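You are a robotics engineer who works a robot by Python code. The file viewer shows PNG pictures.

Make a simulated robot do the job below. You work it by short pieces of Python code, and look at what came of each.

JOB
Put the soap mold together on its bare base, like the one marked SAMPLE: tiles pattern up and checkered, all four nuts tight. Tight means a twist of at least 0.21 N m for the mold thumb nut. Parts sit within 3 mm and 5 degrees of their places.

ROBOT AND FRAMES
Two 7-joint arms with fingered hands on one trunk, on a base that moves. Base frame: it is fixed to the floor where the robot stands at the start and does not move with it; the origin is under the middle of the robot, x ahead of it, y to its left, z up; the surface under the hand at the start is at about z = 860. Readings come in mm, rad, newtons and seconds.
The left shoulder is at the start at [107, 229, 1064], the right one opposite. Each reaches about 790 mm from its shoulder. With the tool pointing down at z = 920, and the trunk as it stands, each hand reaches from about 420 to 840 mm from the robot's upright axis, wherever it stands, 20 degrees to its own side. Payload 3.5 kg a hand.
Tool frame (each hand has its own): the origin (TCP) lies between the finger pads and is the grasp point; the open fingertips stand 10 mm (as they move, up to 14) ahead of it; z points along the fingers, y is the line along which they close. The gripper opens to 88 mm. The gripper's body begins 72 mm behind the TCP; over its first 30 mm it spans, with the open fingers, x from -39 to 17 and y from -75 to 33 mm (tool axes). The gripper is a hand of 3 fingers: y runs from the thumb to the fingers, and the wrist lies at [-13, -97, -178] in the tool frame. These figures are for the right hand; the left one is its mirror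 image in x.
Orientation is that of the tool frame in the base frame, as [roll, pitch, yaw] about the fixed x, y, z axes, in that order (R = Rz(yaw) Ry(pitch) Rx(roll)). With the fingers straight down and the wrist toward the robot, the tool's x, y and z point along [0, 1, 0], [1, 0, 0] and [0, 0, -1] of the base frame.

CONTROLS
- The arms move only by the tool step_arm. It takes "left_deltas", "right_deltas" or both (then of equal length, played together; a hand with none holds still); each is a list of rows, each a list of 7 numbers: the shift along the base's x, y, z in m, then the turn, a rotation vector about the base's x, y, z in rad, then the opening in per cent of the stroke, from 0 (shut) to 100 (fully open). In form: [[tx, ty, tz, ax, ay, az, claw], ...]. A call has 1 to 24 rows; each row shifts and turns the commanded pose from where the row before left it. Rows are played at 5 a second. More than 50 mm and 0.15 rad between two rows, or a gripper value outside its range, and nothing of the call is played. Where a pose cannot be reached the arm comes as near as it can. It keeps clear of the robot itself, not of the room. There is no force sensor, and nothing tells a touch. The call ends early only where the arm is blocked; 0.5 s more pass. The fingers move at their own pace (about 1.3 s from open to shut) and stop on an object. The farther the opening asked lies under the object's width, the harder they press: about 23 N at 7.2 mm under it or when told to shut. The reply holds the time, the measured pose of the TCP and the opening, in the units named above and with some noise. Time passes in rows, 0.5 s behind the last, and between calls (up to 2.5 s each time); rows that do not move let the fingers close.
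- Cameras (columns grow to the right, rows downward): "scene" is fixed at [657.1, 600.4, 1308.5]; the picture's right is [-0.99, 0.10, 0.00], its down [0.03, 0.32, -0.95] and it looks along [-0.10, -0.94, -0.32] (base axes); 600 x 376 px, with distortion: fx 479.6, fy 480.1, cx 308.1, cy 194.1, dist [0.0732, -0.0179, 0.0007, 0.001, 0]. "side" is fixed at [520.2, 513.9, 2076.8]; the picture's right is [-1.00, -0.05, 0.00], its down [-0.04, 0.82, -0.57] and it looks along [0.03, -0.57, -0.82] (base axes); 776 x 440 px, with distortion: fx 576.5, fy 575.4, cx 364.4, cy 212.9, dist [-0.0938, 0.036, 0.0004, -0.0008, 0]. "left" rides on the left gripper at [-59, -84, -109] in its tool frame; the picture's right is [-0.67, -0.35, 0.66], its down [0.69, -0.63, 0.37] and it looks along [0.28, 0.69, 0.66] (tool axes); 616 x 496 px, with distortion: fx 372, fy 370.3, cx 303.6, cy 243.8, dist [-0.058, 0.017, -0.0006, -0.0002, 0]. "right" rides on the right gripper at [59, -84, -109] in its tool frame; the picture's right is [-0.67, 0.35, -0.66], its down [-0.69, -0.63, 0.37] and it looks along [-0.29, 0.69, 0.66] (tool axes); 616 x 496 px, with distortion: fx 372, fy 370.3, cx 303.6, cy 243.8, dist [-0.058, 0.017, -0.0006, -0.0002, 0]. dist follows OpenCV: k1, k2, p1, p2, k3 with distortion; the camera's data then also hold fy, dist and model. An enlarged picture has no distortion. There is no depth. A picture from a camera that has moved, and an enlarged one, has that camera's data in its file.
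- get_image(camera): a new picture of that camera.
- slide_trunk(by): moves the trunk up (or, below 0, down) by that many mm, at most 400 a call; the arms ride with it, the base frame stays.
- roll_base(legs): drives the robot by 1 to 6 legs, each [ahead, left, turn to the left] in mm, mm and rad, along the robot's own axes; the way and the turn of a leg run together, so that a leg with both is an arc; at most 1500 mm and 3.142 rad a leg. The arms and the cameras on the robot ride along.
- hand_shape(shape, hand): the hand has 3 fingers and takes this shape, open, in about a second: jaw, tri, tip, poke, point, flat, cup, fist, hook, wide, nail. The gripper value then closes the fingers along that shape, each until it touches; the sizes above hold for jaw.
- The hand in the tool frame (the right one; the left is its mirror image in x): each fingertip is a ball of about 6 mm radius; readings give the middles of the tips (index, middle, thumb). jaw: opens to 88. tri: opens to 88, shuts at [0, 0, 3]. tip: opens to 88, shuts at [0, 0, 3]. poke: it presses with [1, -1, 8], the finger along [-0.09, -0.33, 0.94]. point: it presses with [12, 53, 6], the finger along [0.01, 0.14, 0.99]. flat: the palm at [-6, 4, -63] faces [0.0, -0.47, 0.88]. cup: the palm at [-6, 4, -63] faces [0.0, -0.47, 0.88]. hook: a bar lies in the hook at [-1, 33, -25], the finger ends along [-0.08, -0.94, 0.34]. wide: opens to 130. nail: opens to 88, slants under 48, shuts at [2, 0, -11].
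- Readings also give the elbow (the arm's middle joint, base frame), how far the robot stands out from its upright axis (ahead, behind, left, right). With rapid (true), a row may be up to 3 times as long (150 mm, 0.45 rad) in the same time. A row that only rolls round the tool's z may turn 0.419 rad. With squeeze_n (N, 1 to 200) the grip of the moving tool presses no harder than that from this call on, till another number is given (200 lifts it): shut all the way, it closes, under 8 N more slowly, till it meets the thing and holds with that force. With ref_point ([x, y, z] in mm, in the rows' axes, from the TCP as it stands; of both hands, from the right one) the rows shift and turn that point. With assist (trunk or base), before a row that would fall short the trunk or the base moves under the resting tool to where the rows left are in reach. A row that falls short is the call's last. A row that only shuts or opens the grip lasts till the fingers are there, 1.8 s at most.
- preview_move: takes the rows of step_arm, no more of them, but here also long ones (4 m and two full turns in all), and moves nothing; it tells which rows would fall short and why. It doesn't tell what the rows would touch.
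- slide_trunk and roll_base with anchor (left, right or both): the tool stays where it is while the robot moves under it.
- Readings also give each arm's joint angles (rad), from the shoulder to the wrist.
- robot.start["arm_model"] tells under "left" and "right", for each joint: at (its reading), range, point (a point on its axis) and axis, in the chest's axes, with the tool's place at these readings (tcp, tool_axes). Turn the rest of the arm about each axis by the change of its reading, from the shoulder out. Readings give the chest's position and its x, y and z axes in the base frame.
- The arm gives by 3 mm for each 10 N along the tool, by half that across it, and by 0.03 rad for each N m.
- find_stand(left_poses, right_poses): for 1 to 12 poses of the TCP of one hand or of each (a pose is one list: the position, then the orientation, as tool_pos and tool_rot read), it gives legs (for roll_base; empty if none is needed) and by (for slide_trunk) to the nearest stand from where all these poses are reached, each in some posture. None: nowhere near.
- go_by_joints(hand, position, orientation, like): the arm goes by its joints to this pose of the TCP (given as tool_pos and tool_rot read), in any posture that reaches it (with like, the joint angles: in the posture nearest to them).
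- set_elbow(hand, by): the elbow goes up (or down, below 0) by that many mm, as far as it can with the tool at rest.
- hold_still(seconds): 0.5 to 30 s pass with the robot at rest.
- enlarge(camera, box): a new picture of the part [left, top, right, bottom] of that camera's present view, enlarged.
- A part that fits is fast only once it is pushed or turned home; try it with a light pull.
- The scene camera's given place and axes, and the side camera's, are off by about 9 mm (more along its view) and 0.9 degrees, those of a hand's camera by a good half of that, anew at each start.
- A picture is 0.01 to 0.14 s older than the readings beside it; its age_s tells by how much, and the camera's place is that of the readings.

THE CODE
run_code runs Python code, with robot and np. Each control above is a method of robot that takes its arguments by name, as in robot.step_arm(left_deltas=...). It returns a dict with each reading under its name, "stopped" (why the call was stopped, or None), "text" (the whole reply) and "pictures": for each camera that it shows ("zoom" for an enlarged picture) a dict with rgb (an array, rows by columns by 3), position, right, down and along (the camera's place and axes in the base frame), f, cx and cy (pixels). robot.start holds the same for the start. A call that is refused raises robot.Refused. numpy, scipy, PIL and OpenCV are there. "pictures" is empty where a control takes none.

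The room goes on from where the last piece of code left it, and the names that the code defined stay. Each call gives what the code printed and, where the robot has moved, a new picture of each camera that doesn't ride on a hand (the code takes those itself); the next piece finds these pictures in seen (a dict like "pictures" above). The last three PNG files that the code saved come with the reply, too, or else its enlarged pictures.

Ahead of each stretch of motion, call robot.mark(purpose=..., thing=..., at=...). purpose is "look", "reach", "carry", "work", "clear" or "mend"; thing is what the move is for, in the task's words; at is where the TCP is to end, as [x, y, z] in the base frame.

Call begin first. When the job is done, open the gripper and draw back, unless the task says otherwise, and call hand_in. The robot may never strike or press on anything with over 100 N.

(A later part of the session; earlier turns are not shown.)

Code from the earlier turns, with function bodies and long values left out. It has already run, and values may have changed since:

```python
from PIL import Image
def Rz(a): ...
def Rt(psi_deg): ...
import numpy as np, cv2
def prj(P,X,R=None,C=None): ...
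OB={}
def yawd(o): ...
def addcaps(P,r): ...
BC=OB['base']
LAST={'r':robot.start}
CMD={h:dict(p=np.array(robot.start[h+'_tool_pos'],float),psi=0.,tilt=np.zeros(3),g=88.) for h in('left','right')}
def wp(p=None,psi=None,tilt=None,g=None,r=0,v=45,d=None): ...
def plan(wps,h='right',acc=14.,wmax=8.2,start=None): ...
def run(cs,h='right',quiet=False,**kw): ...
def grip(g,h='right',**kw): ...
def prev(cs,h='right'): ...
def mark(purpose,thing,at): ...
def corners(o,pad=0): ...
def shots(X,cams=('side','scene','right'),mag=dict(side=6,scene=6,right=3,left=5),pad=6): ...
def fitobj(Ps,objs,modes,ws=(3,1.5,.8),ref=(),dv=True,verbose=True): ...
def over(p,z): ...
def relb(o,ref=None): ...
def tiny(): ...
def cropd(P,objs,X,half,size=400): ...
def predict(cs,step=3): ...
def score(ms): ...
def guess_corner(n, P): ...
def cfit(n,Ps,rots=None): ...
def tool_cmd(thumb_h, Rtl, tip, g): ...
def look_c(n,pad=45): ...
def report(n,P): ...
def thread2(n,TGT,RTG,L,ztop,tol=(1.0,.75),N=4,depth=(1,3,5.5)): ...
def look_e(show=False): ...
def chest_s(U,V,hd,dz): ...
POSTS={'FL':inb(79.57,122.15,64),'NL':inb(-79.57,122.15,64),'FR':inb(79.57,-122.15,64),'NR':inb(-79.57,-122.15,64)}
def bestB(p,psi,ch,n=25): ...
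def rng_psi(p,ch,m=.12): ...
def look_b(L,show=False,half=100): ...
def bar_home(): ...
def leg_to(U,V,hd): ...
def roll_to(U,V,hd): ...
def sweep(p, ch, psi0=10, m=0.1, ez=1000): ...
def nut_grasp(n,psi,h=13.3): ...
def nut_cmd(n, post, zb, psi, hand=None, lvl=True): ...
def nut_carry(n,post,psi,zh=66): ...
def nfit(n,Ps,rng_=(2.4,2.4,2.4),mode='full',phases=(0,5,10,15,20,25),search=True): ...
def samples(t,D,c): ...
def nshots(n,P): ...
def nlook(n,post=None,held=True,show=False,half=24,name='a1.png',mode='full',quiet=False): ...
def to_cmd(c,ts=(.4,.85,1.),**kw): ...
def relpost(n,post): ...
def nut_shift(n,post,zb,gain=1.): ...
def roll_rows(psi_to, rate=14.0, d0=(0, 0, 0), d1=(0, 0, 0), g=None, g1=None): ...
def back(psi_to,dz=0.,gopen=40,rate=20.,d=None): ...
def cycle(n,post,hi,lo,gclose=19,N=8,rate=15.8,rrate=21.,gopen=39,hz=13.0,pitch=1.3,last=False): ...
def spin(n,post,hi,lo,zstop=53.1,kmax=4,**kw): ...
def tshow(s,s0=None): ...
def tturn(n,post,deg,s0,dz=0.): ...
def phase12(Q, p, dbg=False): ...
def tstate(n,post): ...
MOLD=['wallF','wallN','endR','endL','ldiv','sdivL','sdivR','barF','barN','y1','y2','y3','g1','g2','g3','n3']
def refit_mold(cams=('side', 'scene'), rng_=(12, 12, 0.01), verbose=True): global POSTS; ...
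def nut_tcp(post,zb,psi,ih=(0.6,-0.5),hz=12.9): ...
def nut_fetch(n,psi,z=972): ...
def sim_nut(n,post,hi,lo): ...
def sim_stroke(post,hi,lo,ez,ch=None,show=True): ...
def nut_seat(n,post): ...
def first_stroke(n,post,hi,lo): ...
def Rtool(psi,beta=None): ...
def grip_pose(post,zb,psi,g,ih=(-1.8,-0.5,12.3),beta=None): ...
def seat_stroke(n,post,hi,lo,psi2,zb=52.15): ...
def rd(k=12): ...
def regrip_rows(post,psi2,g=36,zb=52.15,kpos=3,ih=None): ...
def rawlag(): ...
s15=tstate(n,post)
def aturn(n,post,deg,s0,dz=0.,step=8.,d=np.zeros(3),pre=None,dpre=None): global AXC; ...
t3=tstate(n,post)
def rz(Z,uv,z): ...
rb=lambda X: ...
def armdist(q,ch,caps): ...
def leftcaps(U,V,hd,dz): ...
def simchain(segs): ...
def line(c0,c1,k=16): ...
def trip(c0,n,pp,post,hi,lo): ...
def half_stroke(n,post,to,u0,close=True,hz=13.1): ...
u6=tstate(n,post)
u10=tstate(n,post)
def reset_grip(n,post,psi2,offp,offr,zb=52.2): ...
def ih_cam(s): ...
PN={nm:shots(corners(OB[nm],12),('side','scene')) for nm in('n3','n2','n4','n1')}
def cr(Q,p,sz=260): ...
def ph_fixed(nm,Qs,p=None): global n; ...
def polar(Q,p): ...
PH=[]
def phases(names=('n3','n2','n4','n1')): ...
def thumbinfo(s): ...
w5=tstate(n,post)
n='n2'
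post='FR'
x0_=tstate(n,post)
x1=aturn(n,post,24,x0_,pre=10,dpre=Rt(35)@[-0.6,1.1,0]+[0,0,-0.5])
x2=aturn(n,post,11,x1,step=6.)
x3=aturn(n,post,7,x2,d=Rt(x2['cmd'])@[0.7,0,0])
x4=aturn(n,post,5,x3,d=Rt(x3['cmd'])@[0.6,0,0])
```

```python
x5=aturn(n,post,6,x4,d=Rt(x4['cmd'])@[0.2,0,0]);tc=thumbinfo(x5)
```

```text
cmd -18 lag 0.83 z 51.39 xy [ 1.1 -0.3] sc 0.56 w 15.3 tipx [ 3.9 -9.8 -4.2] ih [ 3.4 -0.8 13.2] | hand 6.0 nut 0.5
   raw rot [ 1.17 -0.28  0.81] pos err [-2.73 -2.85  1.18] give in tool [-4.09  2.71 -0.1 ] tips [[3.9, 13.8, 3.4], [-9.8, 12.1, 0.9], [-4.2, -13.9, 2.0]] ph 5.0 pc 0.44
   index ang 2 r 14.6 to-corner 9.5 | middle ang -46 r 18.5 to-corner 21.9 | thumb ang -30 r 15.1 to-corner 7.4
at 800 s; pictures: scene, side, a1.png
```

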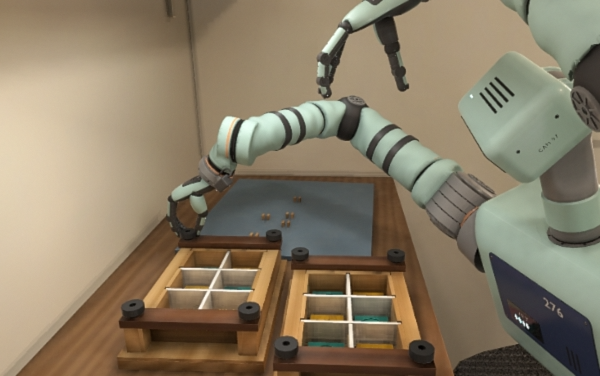

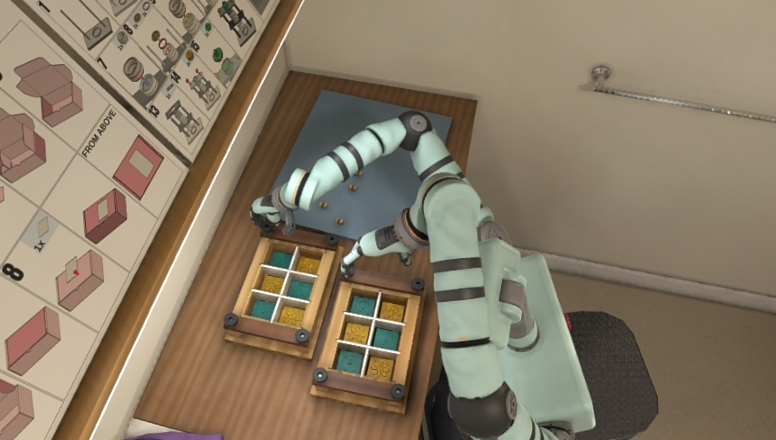

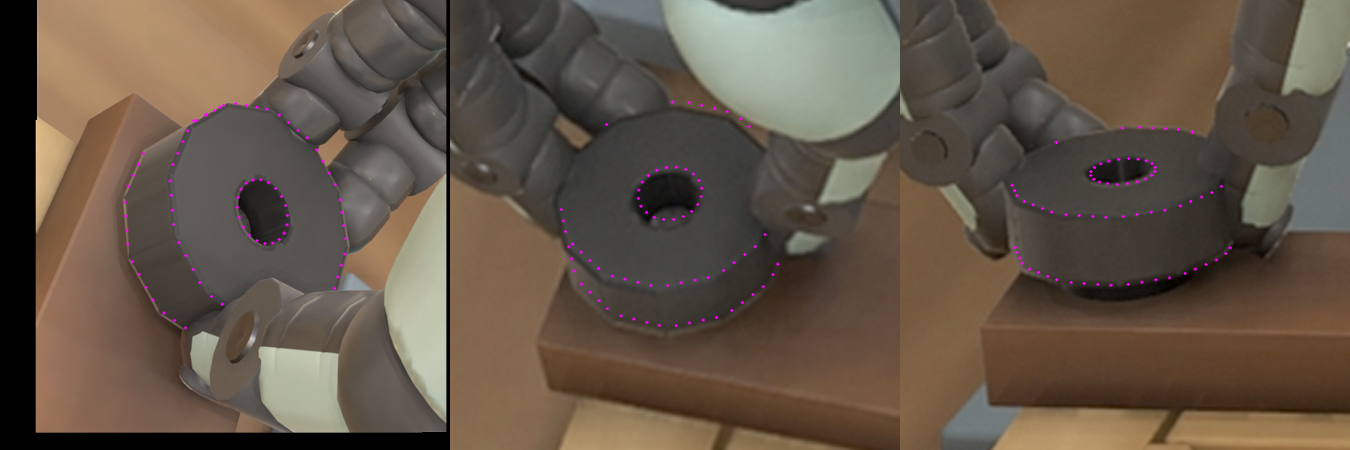

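```python
mark('clear','thumb nut',POSTS[post]+[0,0,1])
OB[n]['p']=POSTS[post]+[0.2,-0.1,52.1-64]
r=grip(44);Pb=refit_mold();x6=tstate(n,post);tshow(x6);Lb=rawlag();print(Lb,x6['ph'],x6['pc'])
print('x4 lag raw %.2f cam %.2f ; unloaded raw %.2f cam %.2f'%(x4['raw'][0][2],x4['psi']-x4['cmd'],Lb[0][2],x6['psi']-x6['cmd']))
phases()
Image.fromarray(np.hstack([cropd(Q,[OB[n]],OB[n]['p']+[0,0,7],30,450) for Q in x6['Ps']])).save('a1.png')
```

```text
t801.3 p [ 795.8 -221.   944.5] err [-2.93  0.85  1.28] rot [ 1.18 -0.41  0.64] w 44.2 q [ 2.51  1.6  -1.98  1.8   1.76 -1.46  1.62] elb [ 523. -288. 1124.] 
base [737.59 -86.46 880.  ] -9.84 moved [0.37 0.79 0.  ] 0.23 sc 0.75
cmd -18 lag 0.59 z 51.91 xy [ 0.2 -0.2] sc 0.68 w 44.2 tipx [ 4.7 -9.1 -0.3] ih [-0.4 -1.1 12.7]
(array([ 1.18, -0.41,  0.64]), array([-2.93,  0.85,  1.28])) 5.0 0.5440775080345142
x4 lag raw 1.05 cam 1.04 ; unloaded raw 0.64 cam 0.59
   phases {'n3': [(16.5, 0.12), (14.5, 0.12)], 'n2': [(6.0, 0.04), (4.0, 0.08)], 'n4': [(28.0, 0.16), (26.5, 0.13)], 'n1': [(15.5, 0.15), (14.0, 0.17)]}
at 801 s; pictures: scene, side, a1.png
```

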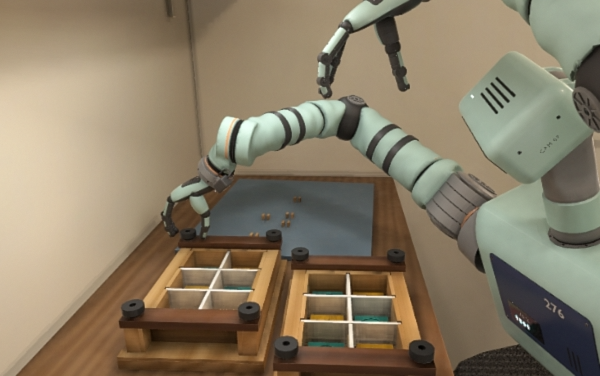

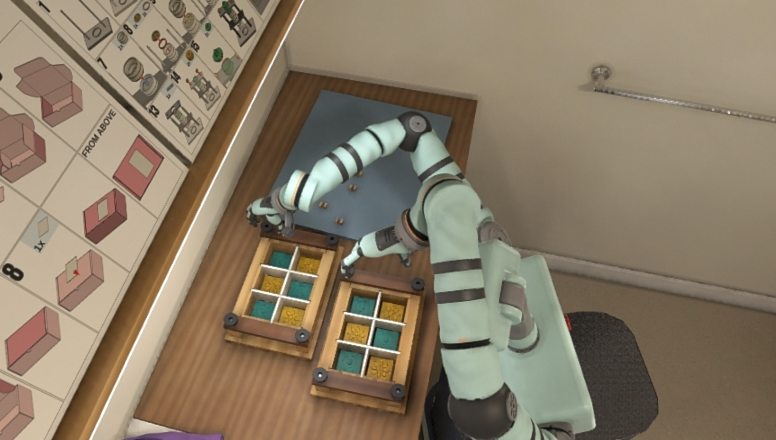

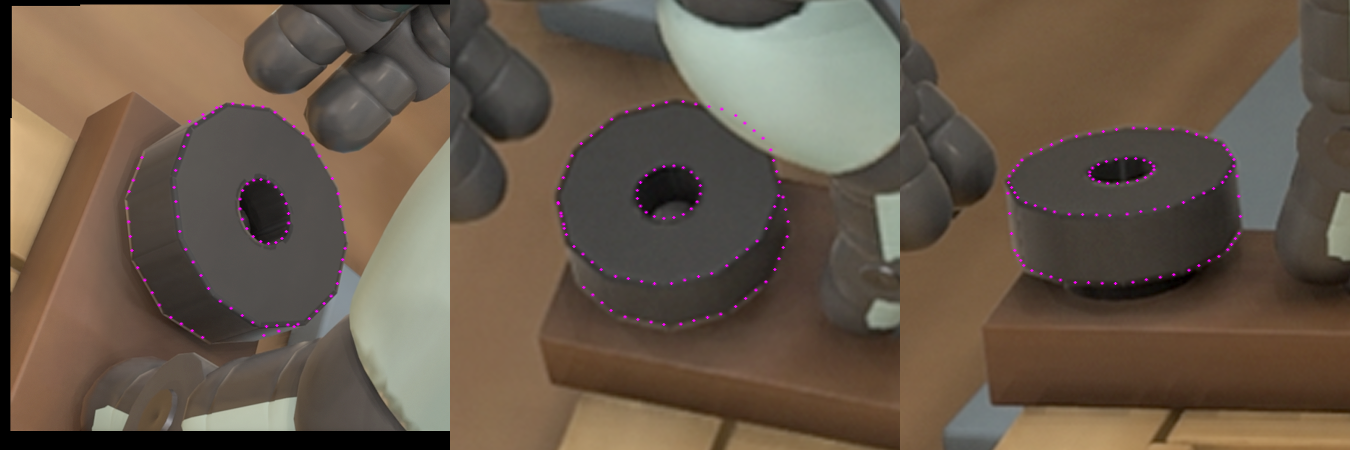

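```python
def zfit(nm,Qs,bp,by,pst,ph):
    # base, bar and nut from the same fixed-camera pictures; only the nut's height is wanted
    o=OB[nm];keep=(o['p'].copy(),o['R'].copy());sx,sy={'FR':(1,-1),'NR':(-1,-1),'NL':(-1,1),'FL':(1,1)}[pst]
    p=np.array([bp[0],bp[1],880.])+Rz(np.radians(by))@[79.57*sx,122.15*sy,52.1];out=[]
    o['p']=p.copy();o['R']=Rz(np.radians(ph));ms=fitobj(Qs,[o],['full'],ws=(1.2,.7,.4,.4),verbose=False)
    res=(Rz(np.radians(-by))@(o['p']-p)+[0,0,52.1]).round(2),round(score(ms),2)
    # apparent height in the scene camera alone, with the axis held on the post
    Q=Qs[1];u=prj(Q,(o['p']+[0,0,12])[None])[0][0];a=prj(Q,np.array([p+[0,0,12],p+[0,0,13]]))[0];zz=52.1+(u-a[0])@(a[1]-a[0])/np.sum((a[1]-a[0])**2)
    o['p'],o['R']=keep;return res,round(float(zz),2)
now=shots(corners(OB['n2'],12),('side','scene'))
for Q in now: addcaps(Q,LAST['r'])
print('FR old tight ',zfit('n2',u10['Ps'][1:],(737.71,-85.91),-10.03,'FR',8.3))
print('FR old tight ',zfit('n2',u6['Ps'][1:],(737.8,-85.87),-9.99,'FR',8.5))
print('FR backed off',zfit('n2',PN['n2'],(737.36,-86.85),-10.25,'FR',22.))
print('FR backed off',zfit('n2',x0_['Ps'][1:],(737.21,-87.25),-10.06,'FR',23.))
print('FR now       ',zfit('n2',now,BC['p'],yawd(BC),'FR',5.))
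now=shots(corners(OB['n3'],12),('side','scene'))
for Q in now: addcaps(Q,LAST['r'])
print('NR old tight ',zfit('n3',t3['Ps'][1:],(742.21,-86.9),-8.36,'NR',16.))
print('NR backed off',zfit('n3',PN['n3'],(737.36,-86.85),-10.25,'NR',29.))
print('NR re-twisted',zfit('n3',w5['Ps'][1:],(737.21,-87.25),-10.06,'NR',14.5))
print('NR now       ',zfit('n3',now,BC['p'],yawd(BC),'NR',15.))
print('NL',zfit('n4',s15['Ps'][1:],(742.24,-86.9),-8.35,'NL',27.5),zfit('n4',PN['n4'],(737.36,-86.85),-10.25,'NL',27.5))
print('FL',zfit('n1',PN['n1'],(737.36,-86.85),-10.25,'FL',14.5))
tiny()
```

```text
FR old tight  ((array([ 0.15, -0.27, 51.84]), np.float64(0.65)), 51.97)
FR old tight  ((array([ 0.13, -0.46, 51.95]), np.float64(0.63)), 52.15)
FR backed off ((array([ 0.2 , -0.31, 52.01]), np.float64(0.64)), 52.16)
FR backed off ((array([ 0.14, -0.36, 51.89]), np.float64(0.66)), 52.05)
FR now        ((array([ 0.19, -0.58, 51.63]), np.float64(0.61)), 51.89)
NR old tight  ((array([-0.04, -0.27, 52.25]), np.float64(0.6)), 52.37)
NR backed off ((array([ 0.05, -0.28, 52.26]), np.float64(0.58)), 52.39)
NR re-twisted ((array([ 0.04, -0.22, 52.25]), np.float64(0.64)), 52.35)
NR now        ((array([ 0.05, -0.26, 52.09]), np.float64(0.62)), 52.21)
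NL ((array([ 0.03, -0.55, 52.08]), np.float64(0.68)), 52.43) ((array([ 0.12, -0.59, 52.02]), np.float64(0.71)), 52.41)
FL ((array([ 0.29, -0.29, 52.08]), np.float64(0.67)), 52.3)
at 801 s; pictures: none, as the robot has not moved
```

```python
end=np.array([690.,-400.,1040.])
mark('clear','soap mold',end)
cs=plan([wp(over(CMD['right']['p'],985),g=46,r=18),wp(end,-20.,np.zeros(3),g=100)]);predict(cs);assert prev(cs)
r=run(cs);phases()
r=robot.hold_still(seconds=15);LAST['r']=r;print(r['t'],r['right_width'],r['left_width']);phases()
for t_,y_,o_ in PH: print(t_,round(y_,2),{k:[a for a,b in v] for k,v in o_.items()})
tiny()
```

```text
pred end [ 2.79  2.07 -1.82  1.72  2.07 -2.02  1.29] elb [ 437. -371. 1060.] minz 1059 minV -370 margin 0.17 j1 err 0.0
9 every row is in reach
t803.6 p [ 688.  -399.4 1043. ] err [-2.   0.6  3. ] rot [ 1.41 -0.66  0.76] w 86.9 q [ 2.71  2.08 -1.76  1.71  2.07 -1.97  1.25] elb [ 430. -371. 1064.] 
   phases {'n3': [(15.5, 0.15), (15.0, 0.14)], 'n2': [(5.5, 0.1), (4.0, 0.09)], 'n4': [(28.0, 0.16), (26.5, 0.14)], 'n1': [(15.5, 0.16), (14.0, 0.16)]}
818.6 86.9 87.7
   phases {'n3': [(15.0, 0.15), (15.0, 0.14)], 'n2': [(5.5, 0.1), (4.0, 0.09)], 'n4': [(28.0, 0.16), (26.5, 0.14)], 'n1': [(15.5, 0.16), (14.0, 0.16)]}
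787.1 -10.25 {'n2': [22.0, 21.5], 'n4': [28.0, 26.5], 'n1': [15.0, 14.0]}
792.7 -10.06 {'n3': [15.5, 12.0], 'n2': [22.0, 21.0], 'n4': [27.5, 26.5], 'n1': [15.5, 14.0]}
794.9 -10.06 {'n3': [15.5, 14.5], 'n4': [27.5, 26.5], 'n1': [15.5, 14.0]}
801.3 -9.84 {'n3': [16.5, 14.5], 'n2': [6.0, 4.0], 'n4': [28.0, 26.5], 'n1': [15.5, 14.0]}
803.6 -9.84 {'n3': [15.5, 15.0], 'n2': [5.5, 4.0], 'n4': [28.0, 26.5], 'n1': [15.5, 14.0]}
818.6 -9.84 {'n3': [15.0, 15.0], 'n2': [5.5, 4.0], 'n4': [28.0, 26.5], 'n1': [15.5, 14.0]}
at 819 s; pictures: scene, side
```

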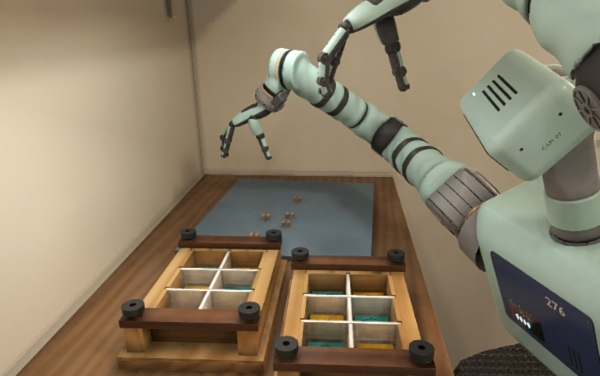

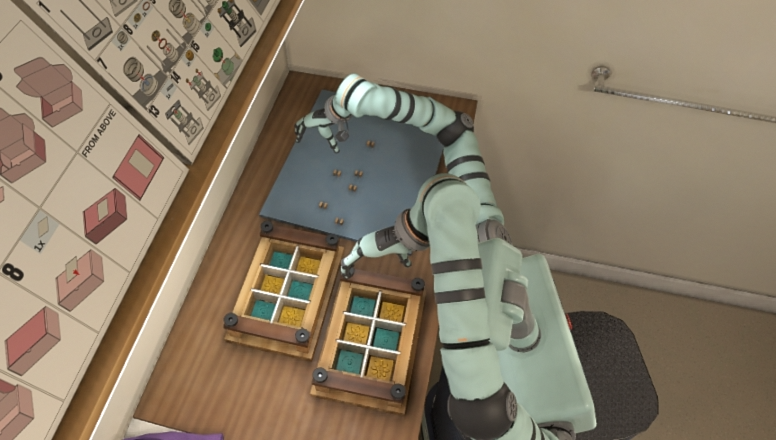

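```python
Pb=refit_mold()
Ps=shots(corners(BC,10),('side','scene'))
for Q in Ps: addcaps(Q,LAST['r'])
for nm in MOLD:
    if nm[0]=='n': continue
    o=OB[nm];p0,R0=o['p'].copy(),o['R'].copy()
    ms=fitobj(Ps,[o],['xyy' if nm[0] in 'yg' else 'full'],ws=(1.5,1,.6),verbose=False)
    p,y,t=relb(o);print('%-6s'%nm,p,'%7.2f'%y,t,'sc %.2f'%score(ms));o['p'],o['R']=p0,R0
Image.fromarray(robot.enlarge(camera='side',box=[205,210,445,420])['pictures']['zoom']['rgb']).save('a1.png')
Image.fromarray(robot.enlarge(camera='scene',box=[105,215,445,376])['pictures']['zoom']['rgb']).save('a2.png')
```

```text
base [737.58 -86.5  880.  ] -9.84 moved [-0.01 -0.04  0.  ] -0.00 sc 0.74
wallF  [80.32 -0.52  0.3 ]    0.08 [ 0.08 -0.39] sc 0.72
wallN  [-79.93  -0.6    0.17] -179.91 [ 0.06 -0.1 ] sc 0.86
endR   [  0.03 103.92   0.82]   89.94 [0.79 0.06] sc 0.91
endL   [   0.36 -105.76   -0.16]  -89.62 [-0.42 -0.03] sc 0.76
ldiv   [ 0.6  -0.41  0.33]   -0.08 [ 0.01 -0.35] sc 0.92
sdivL  [  0.46 -33.21   0.48]   90.02 [-0.26 -0.01] sc 0.86
sdivR  [-1.3  32.73  0.49]   89.81 [-0.18  0.01] sc 0.85
barF   [  0.42 121.06  40.22]   90.00 [-0.36  0.03] sc 0.89
barN   [   0.61 -121.35   40.29]   89.97 [-0.45  0.05] sc 0.84
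y1     [33.    0.55 -4.43]    0.35 [0.44 0.13] sc 0.84
y2     [-32.56 -65.92  -4.52]   90.12 [ 0.18 -0.14] sc 0.78
y3     [-32.63  66.68  -4.64]    0.07 [0.18 0.09] sc 0.76
g1     [33.35 66.63 -4.61]  -90.11 [0.57 0.19] sc 0.72
g2     [-32.85   0.09  -4.59]    0.04 [0.41 0.12] sc 0.71
g3     [ 33.32 -65.46  -4.48]   -0.07 [0.37 0.3 ] sc 0.73
at 819 s; pictures: a1.png, a2.png
```

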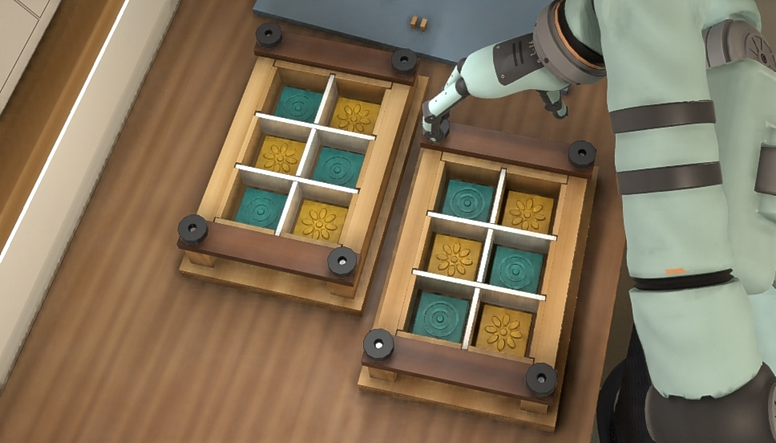

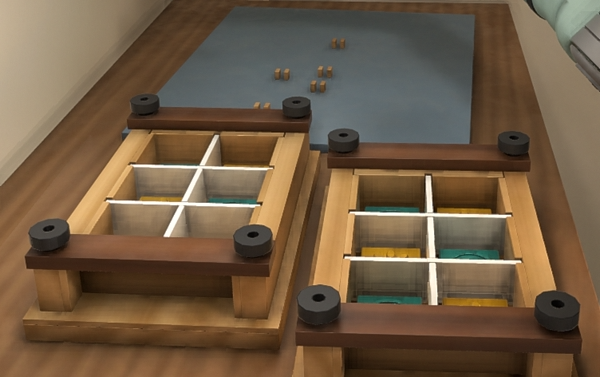

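Request:
hand_in()

```text
Handed in.
```

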